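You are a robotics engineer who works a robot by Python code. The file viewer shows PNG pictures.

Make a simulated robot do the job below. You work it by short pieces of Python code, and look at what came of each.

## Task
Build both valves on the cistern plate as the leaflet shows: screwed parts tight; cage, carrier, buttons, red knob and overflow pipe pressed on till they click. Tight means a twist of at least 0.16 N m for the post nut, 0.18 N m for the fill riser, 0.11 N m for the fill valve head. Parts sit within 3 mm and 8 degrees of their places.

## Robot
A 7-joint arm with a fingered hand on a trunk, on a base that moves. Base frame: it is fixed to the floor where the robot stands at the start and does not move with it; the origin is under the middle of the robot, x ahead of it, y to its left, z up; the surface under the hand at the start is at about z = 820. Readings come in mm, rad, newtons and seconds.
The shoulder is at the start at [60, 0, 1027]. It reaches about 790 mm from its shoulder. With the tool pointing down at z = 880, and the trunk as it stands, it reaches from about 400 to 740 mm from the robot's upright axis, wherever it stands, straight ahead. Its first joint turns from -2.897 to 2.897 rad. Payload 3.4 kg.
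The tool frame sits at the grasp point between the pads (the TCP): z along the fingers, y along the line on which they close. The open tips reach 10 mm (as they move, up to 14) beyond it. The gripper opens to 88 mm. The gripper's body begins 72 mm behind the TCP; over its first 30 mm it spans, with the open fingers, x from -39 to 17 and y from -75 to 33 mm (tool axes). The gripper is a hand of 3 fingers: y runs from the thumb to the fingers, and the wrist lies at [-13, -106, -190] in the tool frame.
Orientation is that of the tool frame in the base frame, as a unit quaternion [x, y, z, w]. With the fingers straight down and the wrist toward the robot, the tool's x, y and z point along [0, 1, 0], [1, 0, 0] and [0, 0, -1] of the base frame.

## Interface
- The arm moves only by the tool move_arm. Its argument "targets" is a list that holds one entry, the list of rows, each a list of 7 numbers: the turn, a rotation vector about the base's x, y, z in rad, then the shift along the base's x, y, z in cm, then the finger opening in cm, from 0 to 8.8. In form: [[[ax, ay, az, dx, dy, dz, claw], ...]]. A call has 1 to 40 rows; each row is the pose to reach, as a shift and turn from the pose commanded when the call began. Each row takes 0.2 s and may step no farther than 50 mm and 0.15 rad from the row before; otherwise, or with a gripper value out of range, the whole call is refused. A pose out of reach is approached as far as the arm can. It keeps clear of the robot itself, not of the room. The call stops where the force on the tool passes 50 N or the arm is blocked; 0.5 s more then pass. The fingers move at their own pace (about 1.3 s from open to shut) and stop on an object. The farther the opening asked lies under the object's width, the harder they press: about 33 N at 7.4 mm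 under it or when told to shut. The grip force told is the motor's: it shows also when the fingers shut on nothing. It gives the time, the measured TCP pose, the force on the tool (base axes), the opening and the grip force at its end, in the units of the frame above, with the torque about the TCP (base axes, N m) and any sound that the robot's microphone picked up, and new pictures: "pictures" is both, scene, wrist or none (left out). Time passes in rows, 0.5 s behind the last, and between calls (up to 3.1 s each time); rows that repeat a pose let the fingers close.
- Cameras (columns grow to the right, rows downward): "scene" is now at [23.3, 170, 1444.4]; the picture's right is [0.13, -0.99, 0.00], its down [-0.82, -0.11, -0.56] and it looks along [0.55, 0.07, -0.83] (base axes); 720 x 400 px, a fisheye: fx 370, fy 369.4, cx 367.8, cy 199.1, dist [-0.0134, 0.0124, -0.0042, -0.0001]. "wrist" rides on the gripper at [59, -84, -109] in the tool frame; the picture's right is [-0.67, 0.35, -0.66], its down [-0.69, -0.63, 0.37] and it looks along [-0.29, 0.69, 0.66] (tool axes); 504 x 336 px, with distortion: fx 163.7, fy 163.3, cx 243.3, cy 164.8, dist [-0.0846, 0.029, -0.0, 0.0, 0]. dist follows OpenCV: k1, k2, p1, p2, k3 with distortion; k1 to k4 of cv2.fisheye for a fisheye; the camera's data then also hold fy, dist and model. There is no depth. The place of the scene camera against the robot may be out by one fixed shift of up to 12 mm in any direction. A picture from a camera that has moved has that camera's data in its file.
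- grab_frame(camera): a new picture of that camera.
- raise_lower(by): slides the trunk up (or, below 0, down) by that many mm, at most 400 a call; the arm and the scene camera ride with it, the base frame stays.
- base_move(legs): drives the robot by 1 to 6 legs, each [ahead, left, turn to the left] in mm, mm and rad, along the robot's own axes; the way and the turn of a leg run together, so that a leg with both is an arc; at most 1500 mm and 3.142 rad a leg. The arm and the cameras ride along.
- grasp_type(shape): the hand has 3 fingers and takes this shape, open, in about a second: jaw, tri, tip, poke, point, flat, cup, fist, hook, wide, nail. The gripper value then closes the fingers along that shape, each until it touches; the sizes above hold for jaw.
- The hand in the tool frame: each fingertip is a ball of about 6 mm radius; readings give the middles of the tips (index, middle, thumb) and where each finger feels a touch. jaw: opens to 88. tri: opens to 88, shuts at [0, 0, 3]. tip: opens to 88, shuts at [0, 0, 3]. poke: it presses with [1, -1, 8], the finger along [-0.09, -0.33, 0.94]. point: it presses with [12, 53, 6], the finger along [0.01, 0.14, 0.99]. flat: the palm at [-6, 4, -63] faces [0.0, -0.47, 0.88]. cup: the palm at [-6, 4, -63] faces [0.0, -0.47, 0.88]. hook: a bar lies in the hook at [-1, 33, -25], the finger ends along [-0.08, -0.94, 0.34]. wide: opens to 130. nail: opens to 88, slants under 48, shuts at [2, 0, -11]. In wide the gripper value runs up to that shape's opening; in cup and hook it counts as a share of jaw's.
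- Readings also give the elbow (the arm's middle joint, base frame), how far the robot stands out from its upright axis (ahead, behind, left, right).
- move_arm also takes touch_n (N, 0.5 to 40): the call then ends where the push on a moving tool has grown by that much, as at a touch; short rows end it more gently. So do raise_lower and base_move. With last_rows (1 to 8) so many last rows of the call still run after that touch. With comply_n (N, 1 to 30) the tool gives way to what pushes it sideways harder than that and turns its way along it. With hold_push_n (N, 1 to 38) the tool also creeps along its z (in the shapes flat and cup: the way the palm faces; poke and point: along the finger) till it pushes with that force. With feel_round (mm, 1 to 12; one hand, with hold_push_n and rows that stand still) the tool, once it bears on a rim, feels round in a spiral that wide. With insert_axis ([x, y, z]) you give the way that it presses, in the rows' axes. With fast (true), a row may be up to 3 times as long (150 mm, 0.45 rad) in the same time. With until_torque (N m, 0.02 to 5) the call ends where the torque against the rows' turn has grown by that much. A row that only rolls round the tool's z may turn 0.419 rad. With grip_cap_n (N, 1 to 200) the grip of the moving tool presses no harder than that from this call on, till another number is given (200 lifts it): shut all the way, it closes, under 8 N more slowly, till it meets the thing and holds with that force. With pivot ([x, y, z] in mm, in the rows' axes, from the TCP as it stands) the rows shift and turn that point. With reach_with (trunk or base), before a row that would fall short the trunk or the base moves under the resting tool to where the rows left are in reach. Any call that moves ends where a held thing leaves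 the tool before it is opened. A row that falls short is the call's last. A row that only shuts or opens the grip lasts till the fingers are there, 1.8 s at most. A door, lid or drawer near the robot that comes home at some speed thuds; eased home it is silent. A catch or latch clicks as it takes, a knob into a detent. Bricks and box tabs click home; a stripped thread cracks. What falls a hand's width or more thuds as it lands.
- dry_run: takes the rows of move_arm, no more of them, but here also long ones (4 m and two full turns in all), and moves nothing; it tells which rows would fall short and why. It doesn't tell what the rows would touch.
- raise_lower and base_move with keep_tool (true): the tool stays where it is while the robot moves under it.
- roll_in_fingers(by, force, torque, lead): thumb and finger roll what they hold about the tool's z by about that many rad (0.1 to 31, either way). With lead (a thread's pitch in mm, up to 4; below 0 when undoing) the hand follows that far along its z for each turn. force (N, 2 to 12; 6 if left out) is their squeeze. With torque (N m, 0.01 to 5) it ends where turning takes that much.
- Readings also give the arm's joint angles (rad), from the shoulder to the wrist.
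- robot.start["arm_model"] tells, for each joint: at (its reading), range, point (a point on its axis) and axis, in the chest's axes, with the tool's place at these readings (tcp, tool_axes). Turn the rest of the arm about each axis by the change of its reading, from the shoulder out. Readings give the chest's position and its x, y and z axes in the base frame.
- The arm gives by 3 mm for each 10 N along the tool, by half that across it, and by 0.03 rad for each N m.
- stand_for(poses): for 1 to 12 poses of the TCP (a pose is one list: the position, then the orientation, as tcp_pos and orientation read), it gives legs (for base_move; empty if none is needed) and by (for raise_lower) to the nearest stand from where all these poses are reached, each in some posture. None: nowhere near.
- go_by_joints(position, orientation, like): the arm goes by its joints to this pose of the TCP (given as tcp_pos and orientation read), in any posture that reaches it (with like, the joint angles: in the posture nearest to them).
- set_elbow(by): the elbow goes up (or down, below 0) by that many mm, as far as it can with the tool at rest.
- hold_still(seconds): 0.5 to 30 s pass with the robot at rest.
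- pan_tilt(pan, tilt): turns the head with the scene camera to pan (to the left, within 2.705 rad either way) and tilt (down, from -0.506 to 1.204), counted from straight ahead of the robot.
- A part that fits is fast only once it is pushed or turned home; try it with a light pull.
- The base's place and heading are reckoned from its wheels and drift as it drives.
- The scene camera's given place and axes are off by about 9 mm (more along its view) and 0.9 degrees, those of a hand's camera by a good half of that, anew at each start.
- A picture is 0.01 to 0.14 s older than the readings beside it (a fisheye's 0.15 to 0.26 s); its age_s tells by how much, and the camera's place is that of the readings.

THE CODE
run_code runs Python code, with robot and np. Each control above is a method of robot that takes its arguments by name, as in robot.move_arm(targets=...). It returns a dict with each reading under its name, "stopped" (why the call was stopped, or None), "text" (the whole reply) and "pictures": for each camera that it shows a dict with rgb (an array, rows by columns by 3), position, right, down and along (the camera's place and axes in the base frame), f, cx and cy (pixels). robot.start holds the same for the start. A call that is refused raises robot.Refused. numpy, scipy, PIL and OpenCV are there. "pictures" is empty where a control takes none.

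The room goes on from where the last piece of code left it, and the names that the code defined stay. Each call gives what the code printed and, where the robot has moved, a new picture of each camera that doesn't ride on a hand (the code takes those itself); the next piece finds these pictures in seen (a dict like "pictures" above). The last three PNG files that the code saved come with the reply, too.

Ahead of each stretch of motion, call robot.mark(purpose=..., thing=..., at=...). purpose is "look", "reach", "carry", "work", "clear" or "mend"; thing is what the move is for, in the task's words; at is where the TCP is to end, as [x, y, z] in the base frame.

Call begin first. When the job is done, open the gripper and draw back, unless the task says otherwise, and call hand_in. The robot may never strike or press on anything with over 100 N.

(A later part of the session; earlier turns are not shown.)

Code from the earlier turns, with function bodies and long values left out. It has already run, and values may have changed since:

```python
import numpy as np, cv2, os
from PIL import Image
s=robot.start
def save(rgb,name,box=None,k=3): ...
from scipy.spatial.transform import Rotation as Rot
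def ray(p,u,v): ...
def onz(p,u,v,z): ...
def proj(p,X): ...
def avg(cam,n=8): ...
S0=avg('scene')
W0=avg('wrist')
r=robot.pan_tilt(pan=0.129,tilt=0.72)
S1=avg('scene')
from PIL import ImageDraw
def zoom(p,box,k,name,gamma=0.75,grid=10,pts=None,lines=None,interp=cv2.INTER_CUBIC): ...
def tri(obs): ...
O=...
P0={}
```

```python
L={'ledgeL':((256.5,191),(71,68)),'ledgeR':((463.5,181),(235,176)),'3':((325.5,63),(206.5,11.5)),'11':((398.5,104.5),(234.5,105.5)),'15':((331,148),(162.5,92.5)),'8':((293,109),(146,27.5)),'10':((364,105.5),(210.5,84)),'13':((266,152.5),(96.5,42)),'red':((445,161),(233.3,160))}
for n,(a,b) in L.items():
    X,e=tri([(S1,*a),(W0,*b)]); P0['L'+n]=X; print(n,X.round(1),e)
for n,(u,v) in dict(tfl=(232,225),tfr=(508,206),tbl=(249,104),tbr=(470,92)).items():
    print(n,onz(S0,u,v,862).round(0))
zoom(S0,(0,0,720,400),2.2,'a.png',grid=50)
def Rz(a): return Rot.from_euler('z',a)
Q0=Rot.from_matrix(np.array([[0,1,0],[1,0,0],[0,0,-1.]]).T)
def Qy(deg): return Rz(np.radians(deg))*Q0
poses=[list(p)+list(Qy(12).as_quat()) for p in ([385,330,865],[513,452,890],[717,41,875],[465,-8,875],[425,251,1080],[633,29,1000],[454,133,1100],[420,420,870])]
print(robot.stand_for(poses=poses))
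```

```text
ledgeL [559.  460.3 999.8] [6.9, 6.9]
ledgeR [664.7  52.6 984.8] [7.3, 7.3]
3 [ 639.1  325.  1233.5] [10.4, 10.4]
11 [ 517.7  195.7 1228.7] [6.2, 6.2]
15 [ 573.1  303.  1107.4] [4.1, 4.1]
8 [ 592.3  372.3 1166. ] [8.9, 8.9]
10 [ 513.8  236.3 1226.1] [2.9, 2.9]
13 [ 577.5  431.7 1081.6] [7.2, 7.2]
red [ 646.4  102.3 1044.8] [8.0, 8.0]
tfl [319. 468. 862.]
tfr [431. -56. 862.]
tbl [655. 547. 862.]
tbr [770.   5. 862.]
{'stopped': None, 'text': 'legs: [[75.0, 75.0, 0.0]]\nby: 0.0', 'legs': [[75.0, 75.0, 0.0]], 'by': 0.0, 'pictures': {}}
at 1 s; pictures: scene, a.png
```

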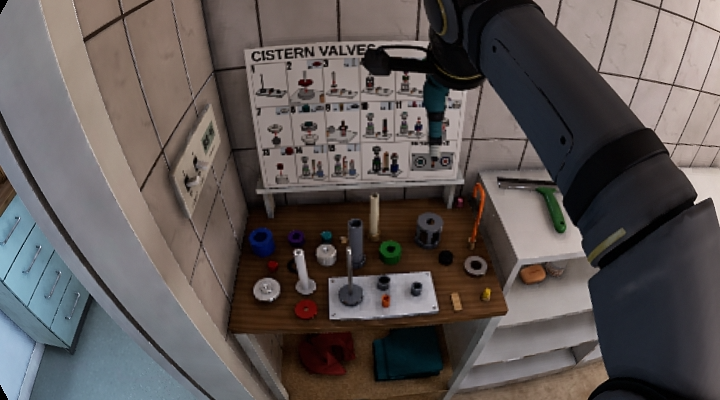

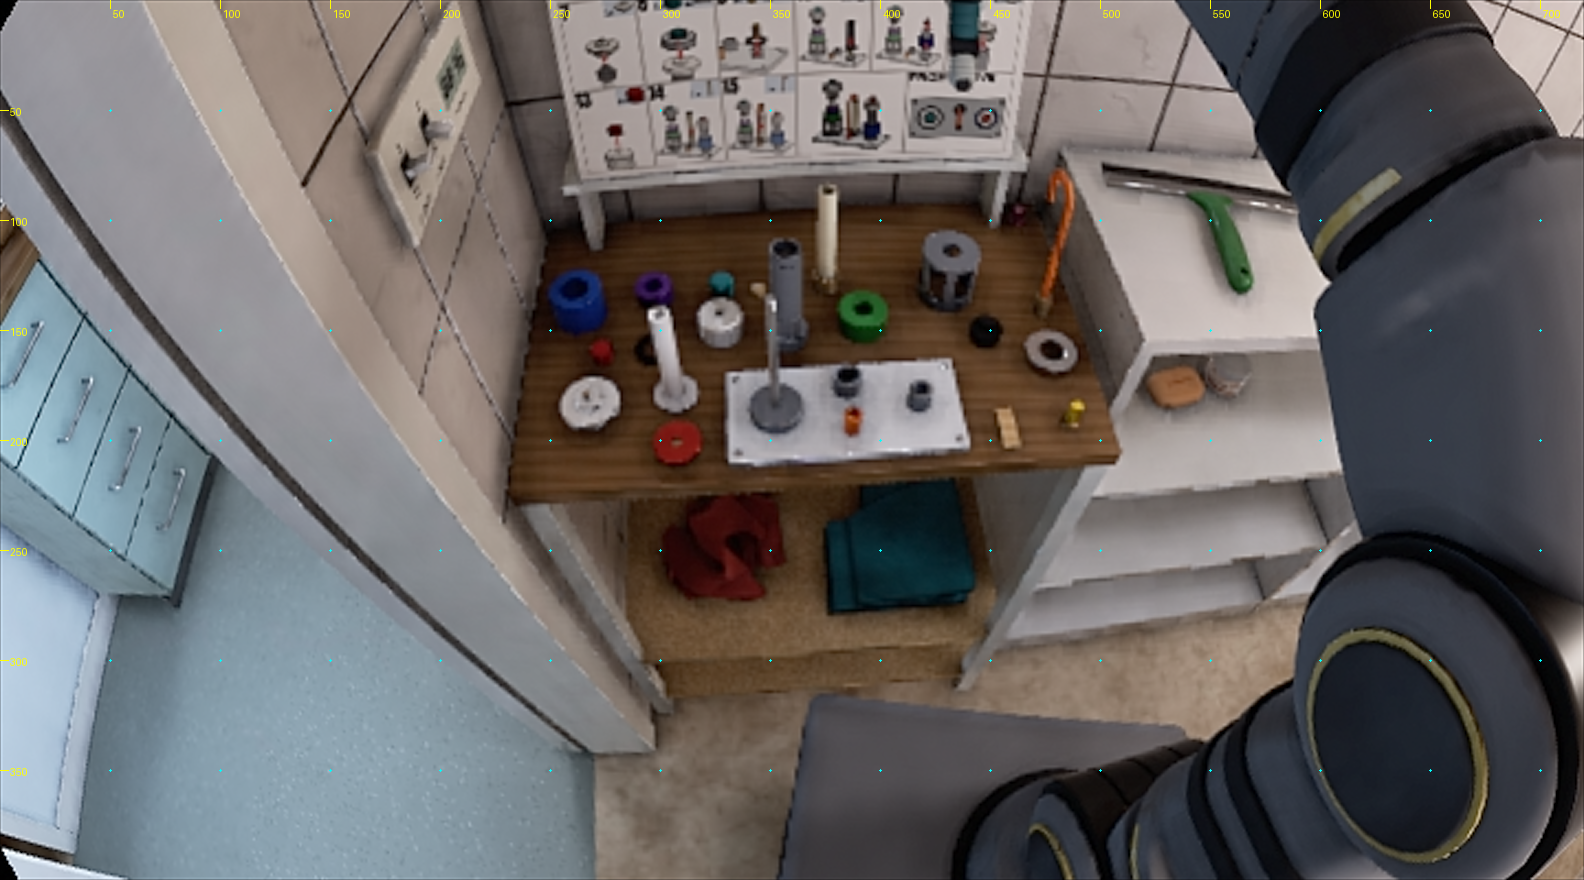

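```python
def Rt(r): return Rot.from_quat(r['orientation'])
R0=Rt(s); T0=np.array(s['tcp_pos'])
tips=T0+R0.apply(np.array(s['fingertips']))
print(tips, proj(S1,tips), proj(S0,tips), proj(W0,tips))
zoom(S1,(410,120,470,180),14,'a.png',pts=proj(S1,tips))
zoom(W0,(190,130,320,275),8,'b.png',pts=proj(W0,tips))
for z in (820,840,862):
    print(z,[onz(S0,u,v,z).round(0)[:2] for u,v in [(270.5,113),(452,103),(249,104),(470,92),(232,225),(508,206)]])
print('floor',[onz(S0,u,v,0).round(0)[:2] for u,v in [(297,340),(270,341),(305,323),(438,312),(575,275)]])
```

```text
[[ 492.4856613   146.93746204 1211.7       ]
 [ 493.82639152  132.54119716 1212.        ]
 [ 394.19906732  142.05940462 1214.1       ]] [[427.40086894 127.07818082]
 [437.62719841 127.32728484]
 [431.89380389 167.21889187]] [[429.07173528  11.9535873 ]
 [439.58285511  12.56481373]
 [433.41906297  47.67983877]] [[251.02299483 159.84971098]
 [259.79994802 167.73482543]
 [214.23870446 246.80298409]]
820 [array([669., 502.]), array([766.,  45.]), array([700., 574.]), array([823.,  -7.]), array([341., 489.]), array([460., -73.])]
840 [array([649., 492.]), array([743.,  49.]), array([679., 561.]), array([798.,  -1.]), array([331., 479.]), array([446., -65.])]
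862 [array([626., 480.]), array([716.,  54.]), array([655., 547.]), array([770.,   5.]), array([319., 468.]), array([431., -56.])]
floor [array([285., 484.]), array([260., 592.]), array([361., 466.]), array([475., -60.]), array([ 688., -716.])]
at 1 s; pictures: a.png, b.png
```

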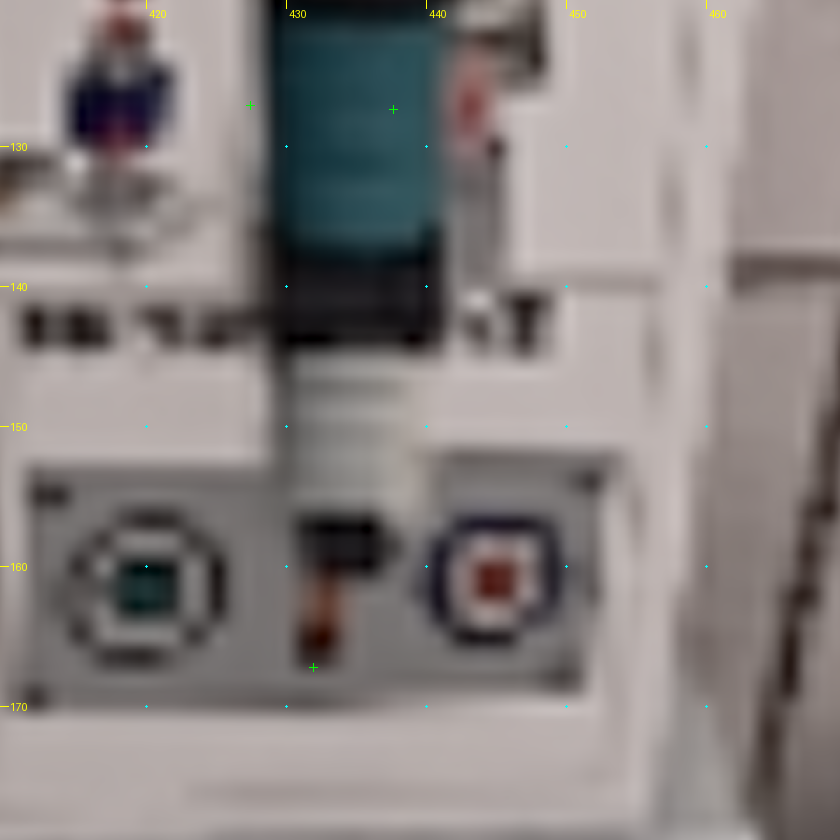

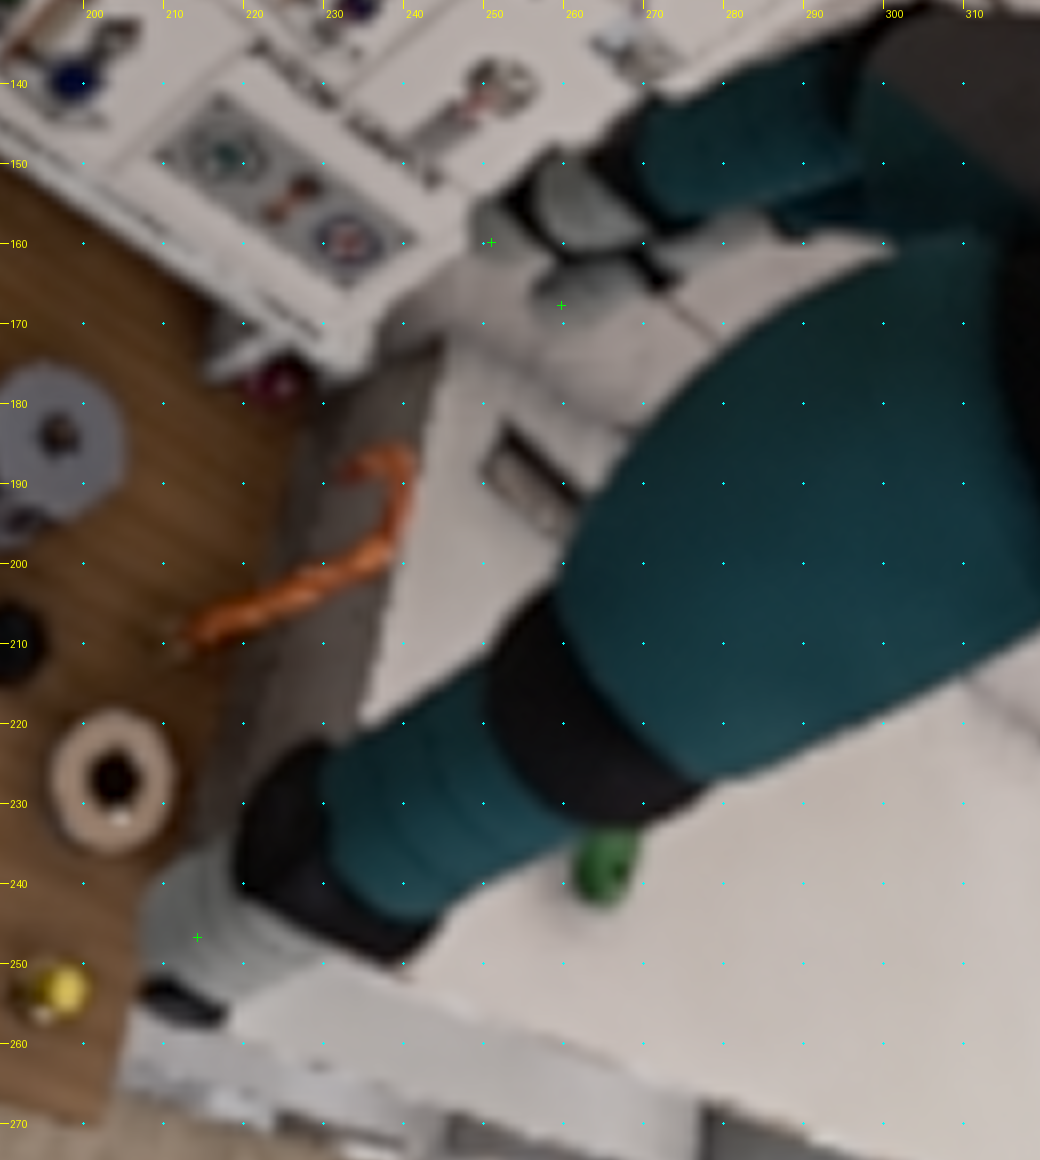

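```python
from scipy.optimize import least_squares
CAL={'w':np.zeros(6),'s':np.zeros(6),'shift':np.zeros(3)}
def corr(p,cal=None,extra=None):
    cal=cal or CAL
    c=cal['s'] if p['model']=='fisheye' else cal['w']
    raw=p.get('raw',p)
    R=np.stack([raw['right'],raw['down'],raw['along']],1); U,_,Vt=np.linalg.svd(R); R=U@Vt
    pos=np.array(raw['position'],float)+R@c[3:6]
    if p['model']=='fisheye': pos=pos+cal['shift']
    R2=R@Rot.from_rotvec(c[:3]).as_matrix()
    if extra is not None:
        R2=Rot.from_rotvec(extra[:3]).as_matrix()@R2; pos=pos+extra[3:6]
    q=dict(p); q['raw']={k:raw[k] for k in ('position','right','down','along')}
    q.update(position=pos,right=R2[:,0],down=R2[:,1],along=R2[:,2]); return q
V={'S0':S0,'S1':S1,'W0':W0}
obs=[]
for n,(a,b) in O.items():
    sg=0.5 if n.startswith('scr') else (2.0 if n in('post','pink','tan','hooktop','nut','head') else 0.8)
    obs+= [('S0',n,a,sg),('W0',n,b,sg)]
for n,(a,b) in L.items():
    if n in ('10','11'): continue
    obs+= [('S1','L'+n,a,1.2),('W0','L'+n,b,1.2)]
names=sorted({o[1] for o in obs}); ix={n:i for i,n in enumerate(names)}
def res(x):
    cal={'w':x[:6],'s':x[6:12],'shift':x[12:15]}; P=x[15:].reshape(-1,3)
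    C={k:corr(v,cal) for k,v in V.items()}
    r=[x[:3]/0.006,x[3:6]/3.5,x[6:9]/0.01,x[9:12]/6,x[12:15]/6]
    for v,n,uv,sg in obs: r.append((proj(C[v],P[ix[n]])[0]-uv)/sg)
    r.append((proj(C['S1'],tips[2])[0]-(434.3,154.5))/1.5); r.append((proj(C['S0'],tips[2])[0]-(437.3,35))/1.5)
    r.append((proj(C['W0'],tips[2])[0]-(214,245))/1.5); r.append((proj(C['W0'],tips[0])[0]-(252,158.5))/1.5); r.append((proj(C['W0'],tips[1])[0]-(260.5,166.5))/1.5)
    z=np.array([P[ix[n],2] for n in('scr_bl','scr_br','scr_fl','scr_fr')]); r.append((z-z.mean())/0.3)
    r.append((P[ix['post'],:2]-P[ix['postb'],:2])/1.0); r.append([(P[ix['LledgeL'],2]-P[ix['LledgeR'],2])/1.])
    return np.concatenate(r)
x0=np.concatenate([np.zeros(15)]+[P0[n] for n in names])
sol=least_squares(res,x0,loss='soft_l1',x_scale='jac'); x=sol.x
print(sol.cost,x[:15].round(4))
CAL.update(w=x[:6],s=x[6:12],shift=x[12:15])
P1={n:x[15:].reshape(-1,3)[ix[n]] for n in names}
for n in names: print(n,P1[n].round(0))
```

```text
5.120685337354231 [-2.0000e-03  2.2000e-03 -0.0000e+00 -4.1740e-01  9.0780e-01 -2.2900e-01
 -1.5500e-02 -6.8000e-03 -1.3900e-02  8.5740e-01  3.5253e+00  2.8671e+00
 -6.3100e-01 -9.5260e-01 -6.0875e+00]
L13 [ 606.  458. 1040.]
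L15 [ 633.  327. 1042.]
L3 [ 659.  335. 1214.]
L8 [ 630.  396. 1129.]
LledgeL [584. 488. 951.]
LledgeR [687.  45. 951.]
Lred [ 681.   95. 1003.]
blue [532. 478. 863.]
cage [619. 111. 880.]
chrome [544.   3. 836.]
green [556. 192. 848.]
head [532. 330. 847.]
hooktop [652.  21. 970.]
inlet [460. 130. 858.]
knob [480. 437. 837.]
nut [559.  70. 840.]
osock [468. 196. 855.]
ovf [606. 234. 950.]
pink [750.  32. 837.]
post [432. 256. 982.]
postb [432. 256. 844.]
purple [565. 407. 840.]
riser [528. 262. 944.]
rsock [424. 187. 861.]
scr_bl [463. 300. 834.]
scr_br [507. 109. 834.]
scr_fl [384. 283. 834.]
scr_fr [427.  91. 834.]
seal [387. 338. 834.]
tan [585. 303. 832.]
teal [578. 338. 843.]
washer [495. 391. 823.]
wtube [446. 355. 937.]
yellow [468. -15. 852.]
at 1 s; pictures: none, as the robot has not moved
```

```python
AM=s['arm_model']; qa=np.array(AM['at']); AP=np.array(AM['point']); AX=np.array(AM['axis']); AX/=np.linalg.norm(AX,axis=1)[:,None]; QR=np.array(AM['range'])
TA=np.array(AM['tool_axes']).T; TP=np.array(AM['tcp'])
def rod(a,t):
    K=np.array([[0,-a[2],a[1]],[a[2],0,-a[0]],[-a[1],a[0],0]]); return np.eye(3)+np.sin(t)*K+(1-np.cos(t))*K@K
def fk(q):
    R=np.eye(3); p=np.zeros(3); pts=[]; axs=[]
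    for i in range(7):
        pts.append(R@AP[i]+p); axs.append(R@AX[i])
        Ri=rod(AX[i],q[i]-qa[i]); p=R@(AP[i]-Ri@AP[i])+p; R=R@Ri
    return R@TP+p,R@TA,np.array(pts),np.array(axs)
for q4 in (0.035,0.2,0.4,0.6,1.0,1.5,2.0,2.3,2.565):
    q=qa.copy(); q[3]=q4; _,_,pts,_=fk(q); print(q4,np.linalg.norm(pts[5]-pts[1]).round(0))
TH=np.radians(12.7); EN=np.array([np.cos(TH),np.sin(TH),0]); ET=np.array([-np.sin(TH),np.cos(TH),0])
def NT(n,t,z): return EN*n+ET*t+np.array([0,0,z])
def toNT(X): X=np.asarray(X,float); return np.stack([X@EN,X@ET,X[...,2]],-1)
CMD={'p':np.array(s['tcp_pos'],float),'R':Q0}
def row(p,R,w,base=None):
    base=base or CMD
    return list((R*base['R'].inv()).as_rotvec())+list((np.array(p)-base['p'])/10)+[w/10]
def dry(p,R,w=60):
    return robot.dry_run(targets=[[row(p,R,w)]])['text']
for nm,p,y in [('pink',[750,32,835],12),('pink',[750,32,835],0),('blue',[532,478,850],40),('inlet',[460,130,860],12),('near',[400,0,860],0),('near',[370,0,860],0),('near',[340,0,860],0),('near',[370,0,1000],0),('near',[340,0,1000],0)]:
    print(nm,p,y,dry(p,Qy(y)))
```

```text
0.035 572.0
0.2 575.0
0.4 573.0
0.6 566.0
1.0 534.0
1.5 466.0
2.0 369.0
2.3 299.0
2.565 233.0
pink [750, 32, 835] 12 would fall short: row 1 (row 1: the arm is stretched; short by 21.0 mm and 0.0 rad; no clear posture reaches the last pose from here; it does with the base 100.0 mm ahead and 0.0 to the left; it does with the tool turned by [0.105, -0.506, 0.0] rad about the base axes; with reach_with the robot looks for a place from which the rows are in reach)
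fingertips at the last pose, as now bent (base frame): [[797.0, 47.0, 834.0], [801.0, 33.0, 833.0], [701.0, 21.0, 835.0]]
pink [750, 32, 835] 0 would fall short: row 1 (row 1: the arm is stretched; short by 14.0 mm and 0.0 rad; no clear posture reaches the last pose from here; it does with the base 100.0 mm ahead and 0.0 to the left; it does with the tool turned by [0.367, -0.367, 0.0] rad about the base axes; with reach_with the robot looks for a place from which the rows are in reach)
fingertips at the last pose, as now bent (base frame): [[799.0, 37.0, 834.0], [800.0, 23.0, 833.0], [700.0, 32.0, 835.0]]
blue [532, 478, 850] 40 every row is in reach
fingertips at the last pose, as now bent (base frame): [[566.0, 513.0, 849.0], [576.0, 503.0, 848.0], [493.0, 445.0, 850.0]]
inlet [460, 130, 860] 12 every row is in reach
fingertips at the last pose, as now bent (base frame): [[507.0, 145.0, 859.0], [511.0, 131.0, 858.0], [411.0, 119.0, 860.0]]
near [400, 0, 860] 0 every row is in reach
fingertips at the last pose, as now bent (base frame): [[449.0, 5.0, 859.0], [450.0, -9.0, 858.0], [350.0, 0.0, 860.0]]
near [370, 0, 860] 0 would fall short: row 1 (row 1: joint 4 at its end (1 is at the shoulder); short by 66.0 mm and 0.0 rad; the last pose is in reach with the trunk moved by -100.0 mm; with reach_with the robot looks for a place from which the rows are in reach)
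fingertips at the last pose, as now bent (base frame): [[419.0, 5.0, 859.0], [420.0, -9.0, 858.0], [320.0, 0.0, 860.0]]
near [340, 0, 860] 0 would fall short: row 1 (row 1: joint 4 at its end (1 is at the shoulder); short by 101.0 mm and 0.0 rad; the last pose is in reach with the trunk moved by -350.0 mm; with reach_with the robot looks for a place from which the rows are in reach)
fingertips at the last pose, as now bent (base frame): [[389.0, 5.0, 859.0], [390.0, -9.0, 858.0], [290.0, 0.0, 860.0]]
near [370, 0, 1000] 0 every row is in reach
fingertips at the last pose, as now bent (base frame): [[419.0, 5.0, 999.0], [420.0, -9.0, 998.0], [320.0, 0.0, 1000.0]]
near [340, 0, 1000] 0 every row is in reach
fingertips at the last pose, as now bent (base frame): [[389.0, 5.0, 999.0], [390.0, -9.0, 998.0], [290.0, 0.0, 1000.0]]
at 1 s; pictures: scene
```

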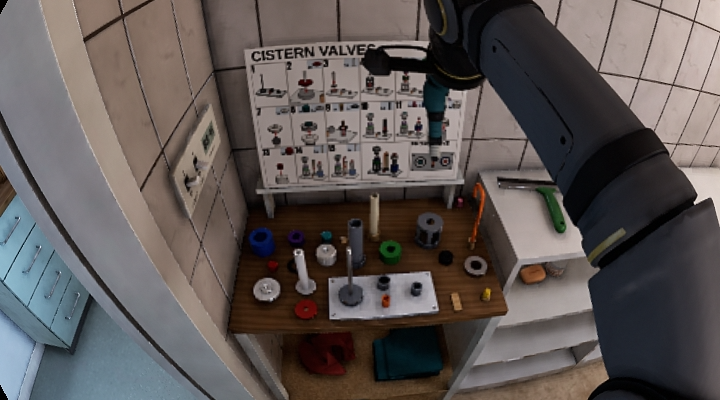

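```python
# wrist camera in the tool frame (nominal)
Rw=np.stack([W0['right'],W0['down'],W0['along']],1)
RWT=Q0.inv().as_matrix()@Rw; PWT=Q0.inv().apply(W0['position']-T0); print(RWT.round(3),PWT)
def wcam(p,R):
    M=R.as_matrix()@RWT; q={k:W0[k] for k in('f','fy','cx','cy','dist','model')}
    q.update(position=np.array(p)+R.apply(PWT),right=M[:,0],down=M[:,1],along=M[:,2]); return corr(q)
def leafp(t,z): return NT(677+12*0+(z-955)*0.155,t,z)
def preview(p,R):
    c=wcam(p,R); Ls=[]
    for t in np.linspace(-95,335,7): Ls.append(proj(c,[leafp(t,z) for z in np.linspace(965,1225,12)]))
    for z in np.linspace(965,1225,4): Ls.append(proj(c,[leafp(t,z) for t in np.linspace(-95,335,20)]))
    Ls=[[q for q in l if -100<q[0]<600 and -100<q[1]<440] for l in Ls]; Ls=[l for l in Ls if len(l)>1]
    return zoom(W0['rgb']*0.5,(0,0,504,336),1.5,None,grid=0,lines=Ls,pts=proj(c,[P1[n] for n in('pink','hooktop','cage','post','seal','blue')]))
def Qt(yaw,pitch=0,roll=0): return Rz(TH+np.radians(yaw))*Rot.from_euler('y',-np.radians(pitch))*Rot.from_euler('x',np.radians(roll))*Q0
ims=[]
for (n,t,z,y,pt) in [(590,-80,1130,0,0),(590,-60,1110,0,15),(600,20,1120,-10,15),(600,150,1120,-10,15)]:
    ims.append(preview(NT(n,t,z),Qt(y,pt))); print(dry(NT(n,t,z),Qt(y,pt),87)[:80])
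def mosaic(ims,cols,name):
    w=max(i.width for i in ims); h=max(i.height for i in ims); M=Image.new('RGB',(w*cols,h*((len(ims)+cols-1)//cols)))
    for i,im in enumerate(ims): M.paste(im,((i%cols)*w,(i//cols)*h))
    M.save(name)
mosaic(ims,2,'a.png')
```

```text
[[-0.67  -0.686 -0.285]
 [ 0.348 -0.629  0.695]
 [-0.656  0.366  0.66 ]] [  59.2  -85.  -110.6]
every row is in reach
fingertips at the last pose, as now bent (base frame): [[6
every row is in reach
fingertips at the last pose, as now bent (base frame): [[6
every row is in reach
fingertips at the last pose, as now bent (base frame): [[6
every row is in reach
fingertips at the last pose, as now bent (base frame): [[6
at 1 s; pictures: scene, a.png
```

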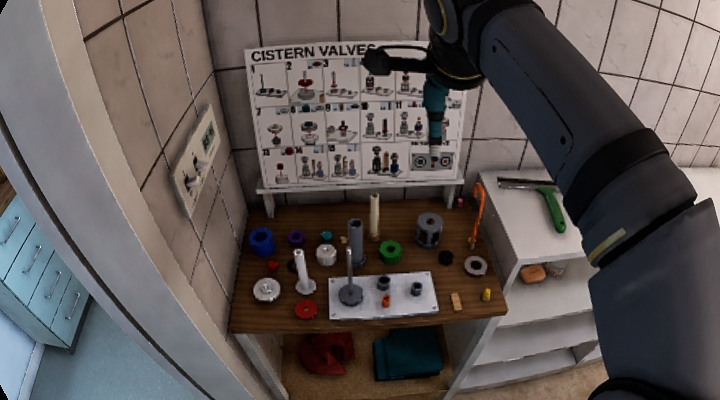

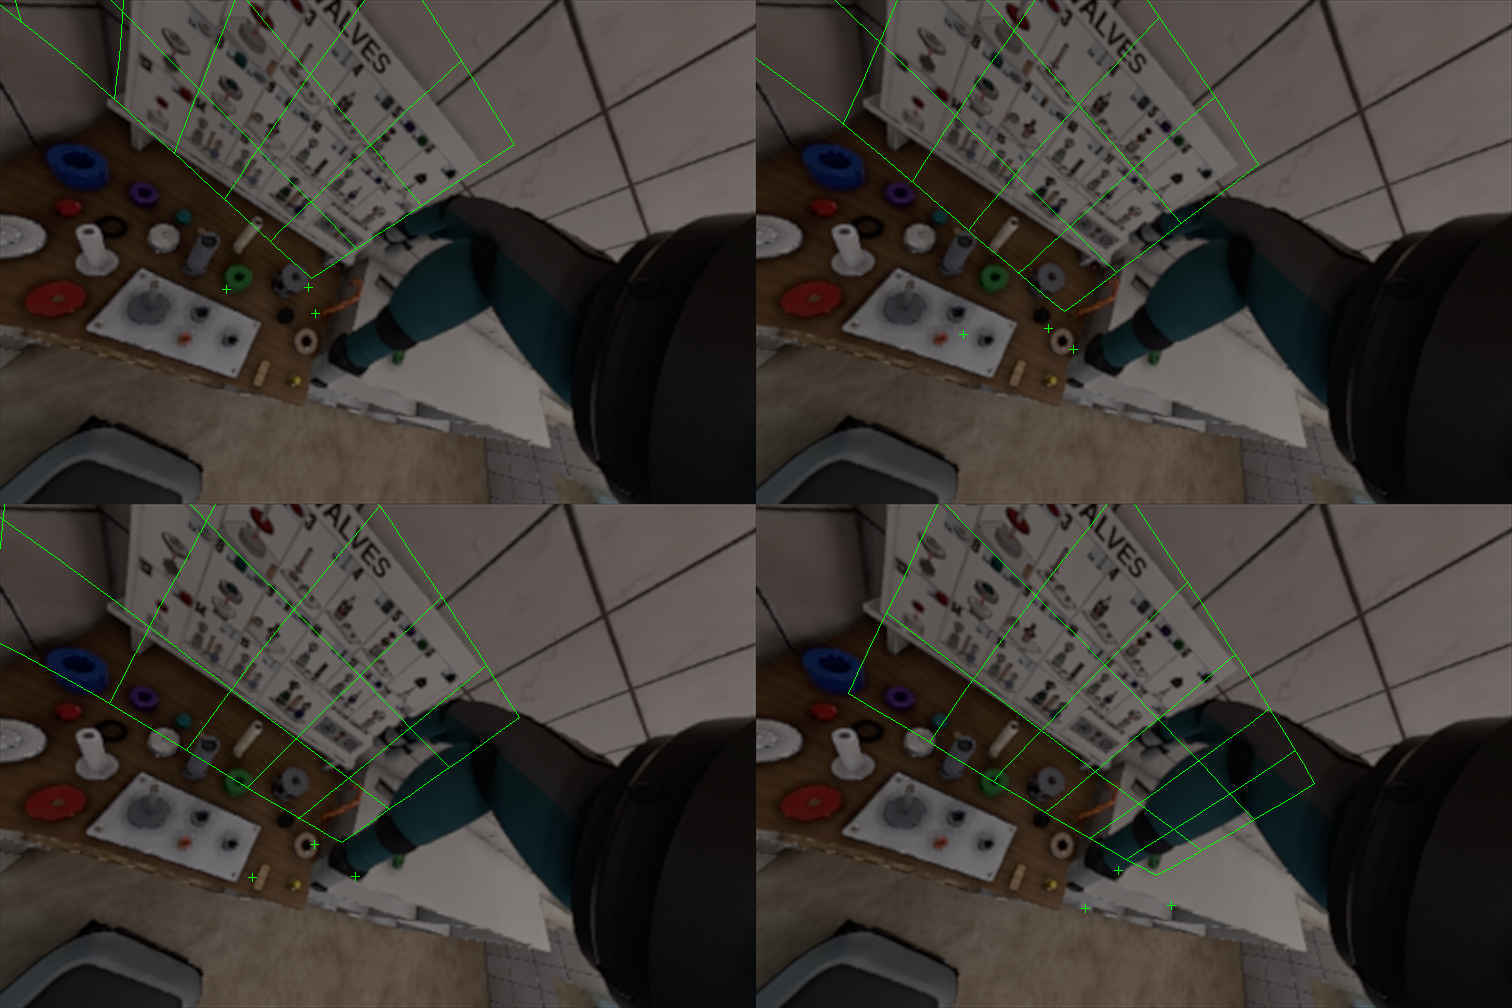

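```python
from scipy.spatial.transform import Slerp
ST={'r':s,'w':87.3}
LOG=[]
def tool_from_cam(p):
    raw=p.get('raw',p); M=np.stack([raw['right'],raw['down'],raw['along']],1)
    return Rot.from_matrix(M@RWT.T)
def cur(): return np.array(ST['r']['tcp_pos'],float),Rot.from_quat(ST['r']['orientation'])
def upd(r,show=True):
    ST['r']=r; LOG.append({k:v for k,v in r.items() if k!='pictures'})
    if show:
        p,R=cur(); e=(R*Q0.inv()).as_euler('ZYX',degrees=True)
        print('t',r['clock'],'stop:',r['stopped'],'| tcp',p,'nt',toNT(p).round(1),'ypr',(e-[np.degrees(TH),0,0]).round(2),'F',r['ft_force'],'T',r['wrist_torque'],'w',r['width'],'g',r['grasp_force'])
        known=('clock','tcp_pos','orientation','ft_force','wrist_torque','width','grasp_force','shape','fingertips','joint angles','elbow','trunk travel','robot x','stands out','chest','head pan')
        for l in r['text'].split('\n'):
            if not l.startswith(known): print('   >',l)
        print('   q',r['joint angles'],'chest',r['chest position'],'tips',r['fingertips'])
    return r
def plan(wps,step=35,rstep=0.11,blend=25,start=None,ease=True):
    # wps: list of (p,R,w); a smooth path through them, corners rounded by 'blend' mm
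    p0,R0_=start if start is not None else cur()
    Ps=[p0]+[np.array(w[0],float) for w in wps]; Rs=[R0_]+[w[1] for w in wps]; Ws=[ST['w']]+[w[2] for w in wps]
    d=np.array([max(np.linalg.norm(Ps[i+1]-Ps[i]),(Rs[i+1]*Rs[i].inv()).magnitude()*step/rstep,1e-3) for i in range(len(wps))])
    S=np.r_[0,np.cumsum(d)]; Ltot=S[-1]; sl=Slerp(S,Rot.concatenate(Rs)); Ps=np.array(Ps)
    def at(u):
        b=min(blend,u,Ltot-u); us=np.clip(u+b*np.linspace(-1,1,11),0,Ltot)
        p=np.array([np.interp(us,S,Ps[:,k]).mean() for k in range(3)])
        return p,sl(us).mean(),float(np.interp(u,S,Ws))
    if ease and Ltot>1.5*step:
        n=int(np.ceil(Ltot/step+1.2)); wts=np.ones(n); wts[0]=0.55; wts[-1]=0.35
        if n>3: wts[-2]=0.75
        while (wts/wts.sum()*Ltot).max()>step*1.02: wts=np.insert(wts,1,1.)
    else: wts=np.ones(max(1,int(np.ceil(Ltot/step-1e-6))))
    U=np.cumsum(wts)/wts.sum()*Ltot
    return [at(min(u,Ltot)) for u in U]
def torows(path):
    p0,R0_=cur(); b={'p':p0,'R':R0_}
    return [[float(v) for v in row(p,R,w,b)] for p,R,w in path]
def run(path,hold=0,show=True,**kw):
    rows=torows(path); rows+= [rows[-1]]*hold
    r=robot.move_arm(targets=[rows],**kw); ST['w']=path[-1][2]
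    return upd(r,show)
def snap(name,cams=('wrist',),n=12):
    out=[]
    for c in cams:
        p=avg(c,n if c=='wrist' else 3); p['state']={k:v for k,v in ST['r'].items() if k!='pictures'}
        V[('W' if c=='wrist' else 'S')+name]=p; out.append(corr(p))
    return out if len(out)>1 else out[0]
ST['r']=r if 'tcp_pos' in r else s
pA=NT(595,-70,1110)
path=plan([(pA,Qt(0,10),87)])
robot.mark(purpose='look',thing='leaflet',at=list(pA))
run(path)
WA,SA=snap('A',('wrist','scene'))
def rect(c,t0,t1,z0,z1,k,name,fn=None,gamma=0.8):
    fn=fn or leafp
    tt,zz=np.meshgrid(np.linspace(t1,t0,int((t1-t0)*k)),np.linspace(z1,z0,int((z1-z0)*k)))
    X=EN*(677+(zz.ravel()-955)*0.155)[:,None]+ET*tt.ravel()[:,None]+np.array([0,0,1.])*zz.ravel()[:,None]
    uv=proj(c,X).reshape(*tt.shape,2).astype(np.float32)
    im=cv2.remap(c['rgb'].astype(np.float32),uv[...,0],uv[...,1],cv2.INTER_CUBIC)
    im=Image.fromarray((255*np.clip(im/np.percentile(im,99),0,1)**gamma).astype(np.uint8))
    if name: im.save(name)
    return im
zoom(WA,(0,0,504,336),3,'a.png',grid=50); rect(WA,-115,215,940,1250,4.5,'b.png'); rect(SA,-115,350,940,1280,3.3,'c.png')
```

```text
t 3.1 stop: None | tcp [ 594.5   63.4 1111.1] nt [ 593.9  -68.8 1111.1] ypr [-0.16 -9.73  0.16] F [-0.3, 0.2, -0.2] T [0.01, -0.02, -0.01] w 87.4 g 0.0
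   > joints allow a turn about the tool's z of: [1.571, -1.222]
   q [-0.089, 0.232, -0.047, 1.422, 0.216, 0.691, -0.279] chest [-1.2, 1.1, 1026.1] tips [[5.0, 48.6, 2.4], [-9.4, 49.9, 2.1], [0.4, -49.7, 0.0]]
at 3 s; pictures: scene, a.png, b.png, c.png
```

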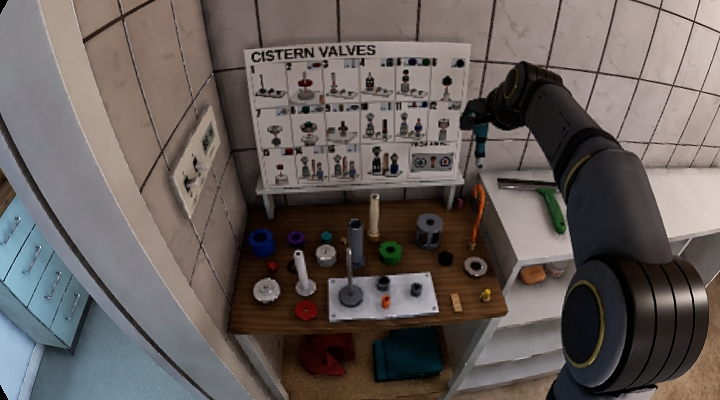

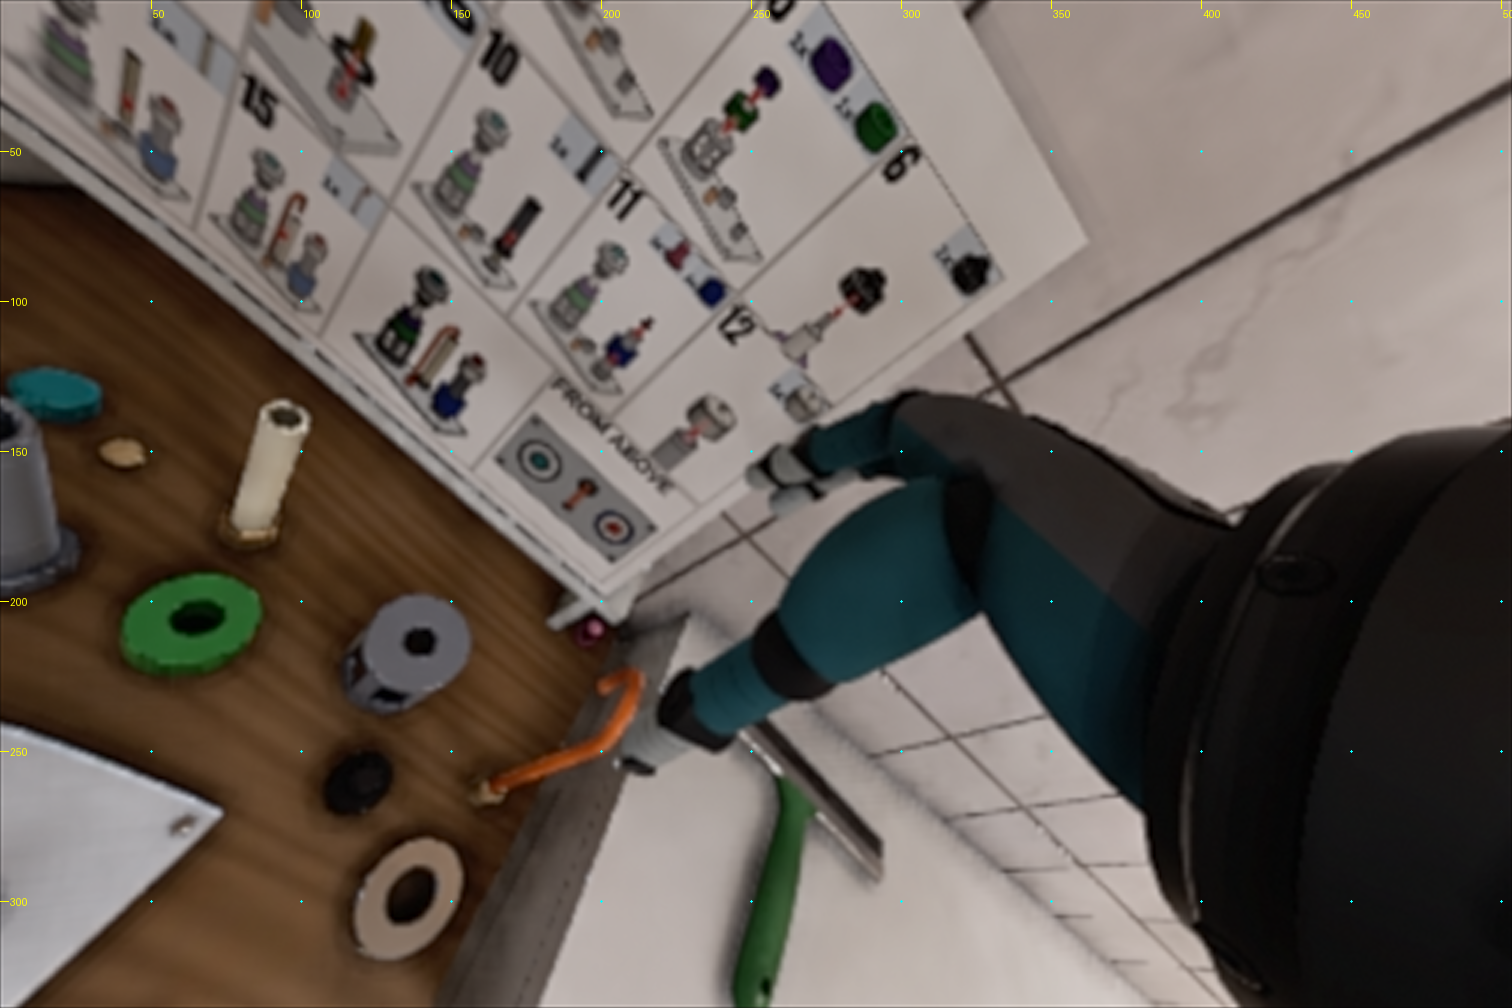

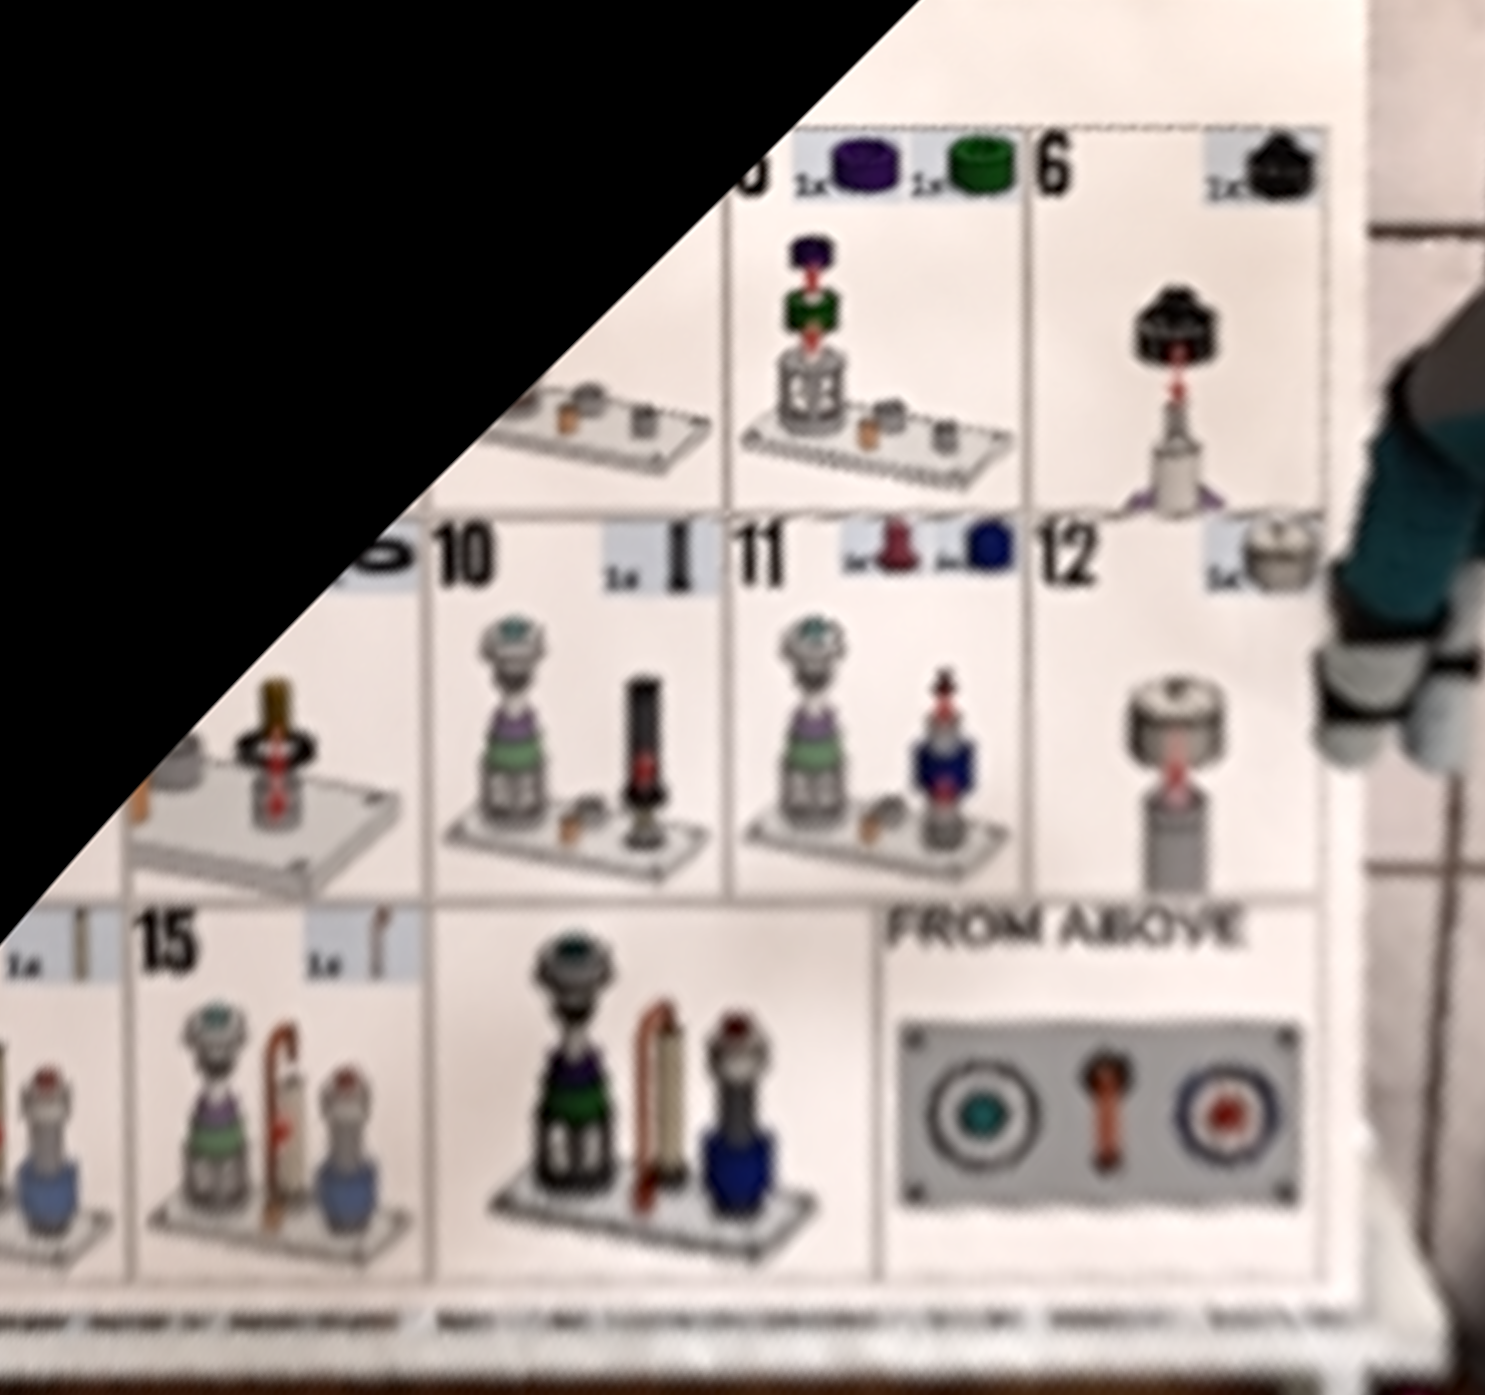

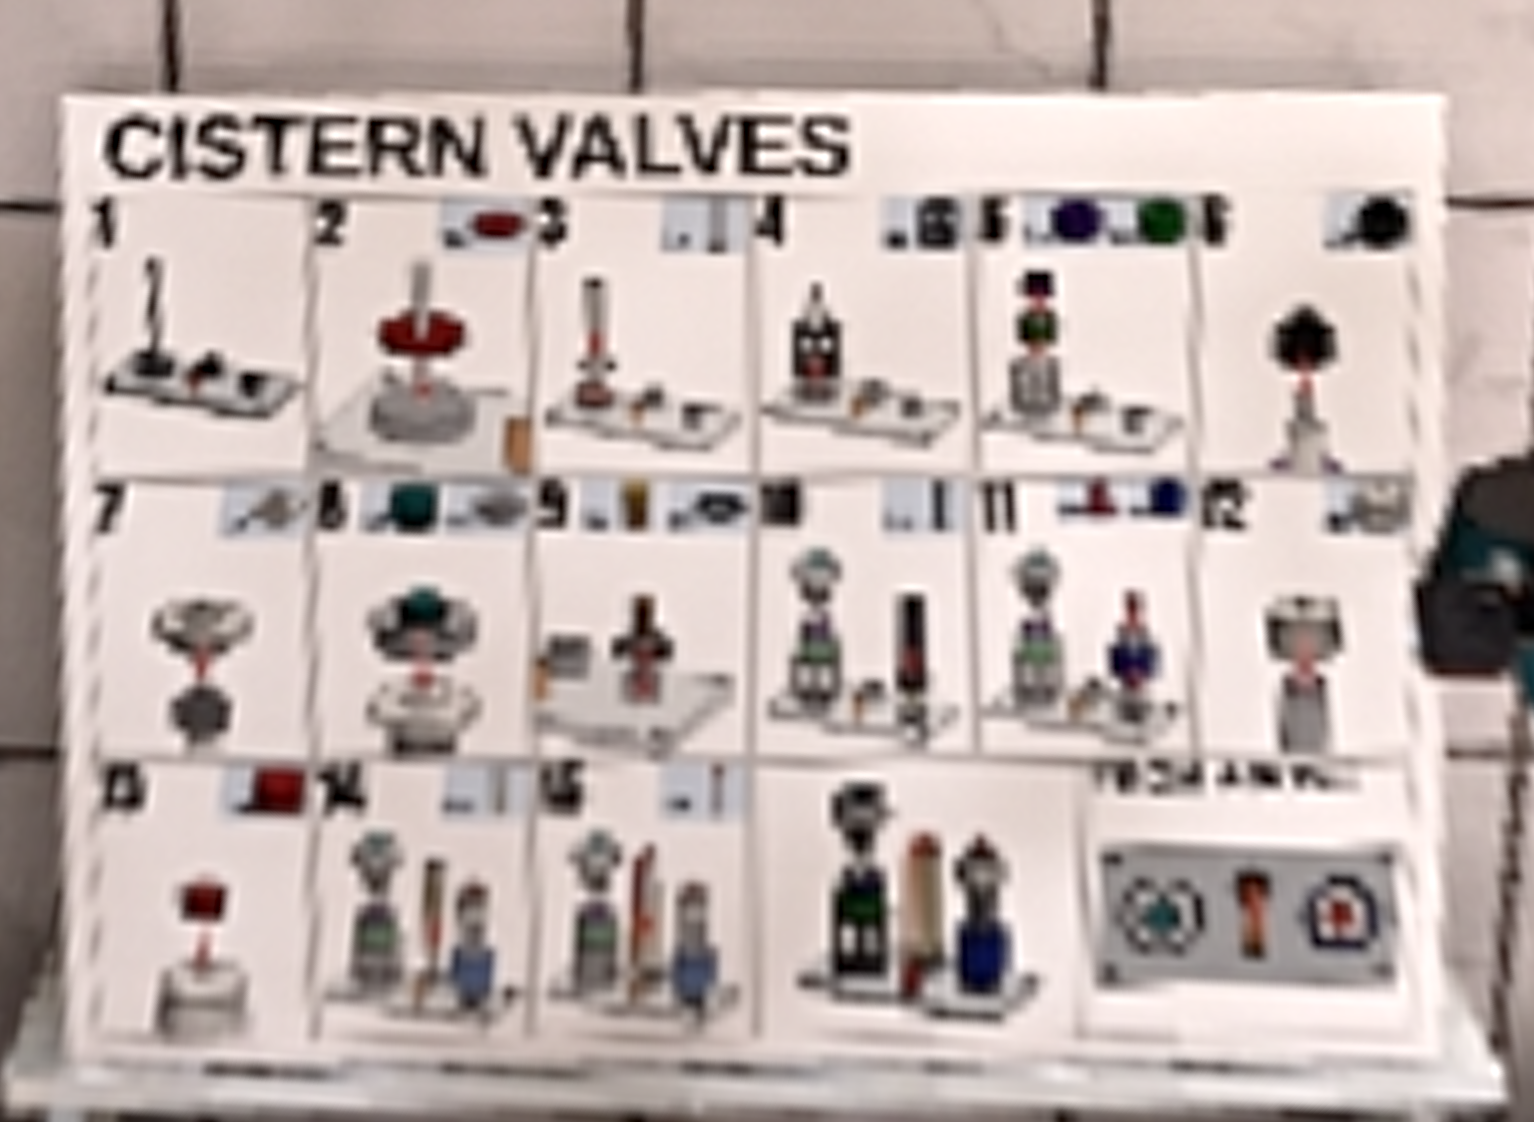

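```python
zoom(WA,(140,180,250,280),13,'a.png',gamma=0.6)
zoom(WA,(0,110,170,336),6.5,'b.png',gamma=0.6)
zoom(SA,(420,50,560,270),6.5,'c.png',gamma=0.6)
```

```text
at 3 s; pictures: a.png, b.png, c.png
```

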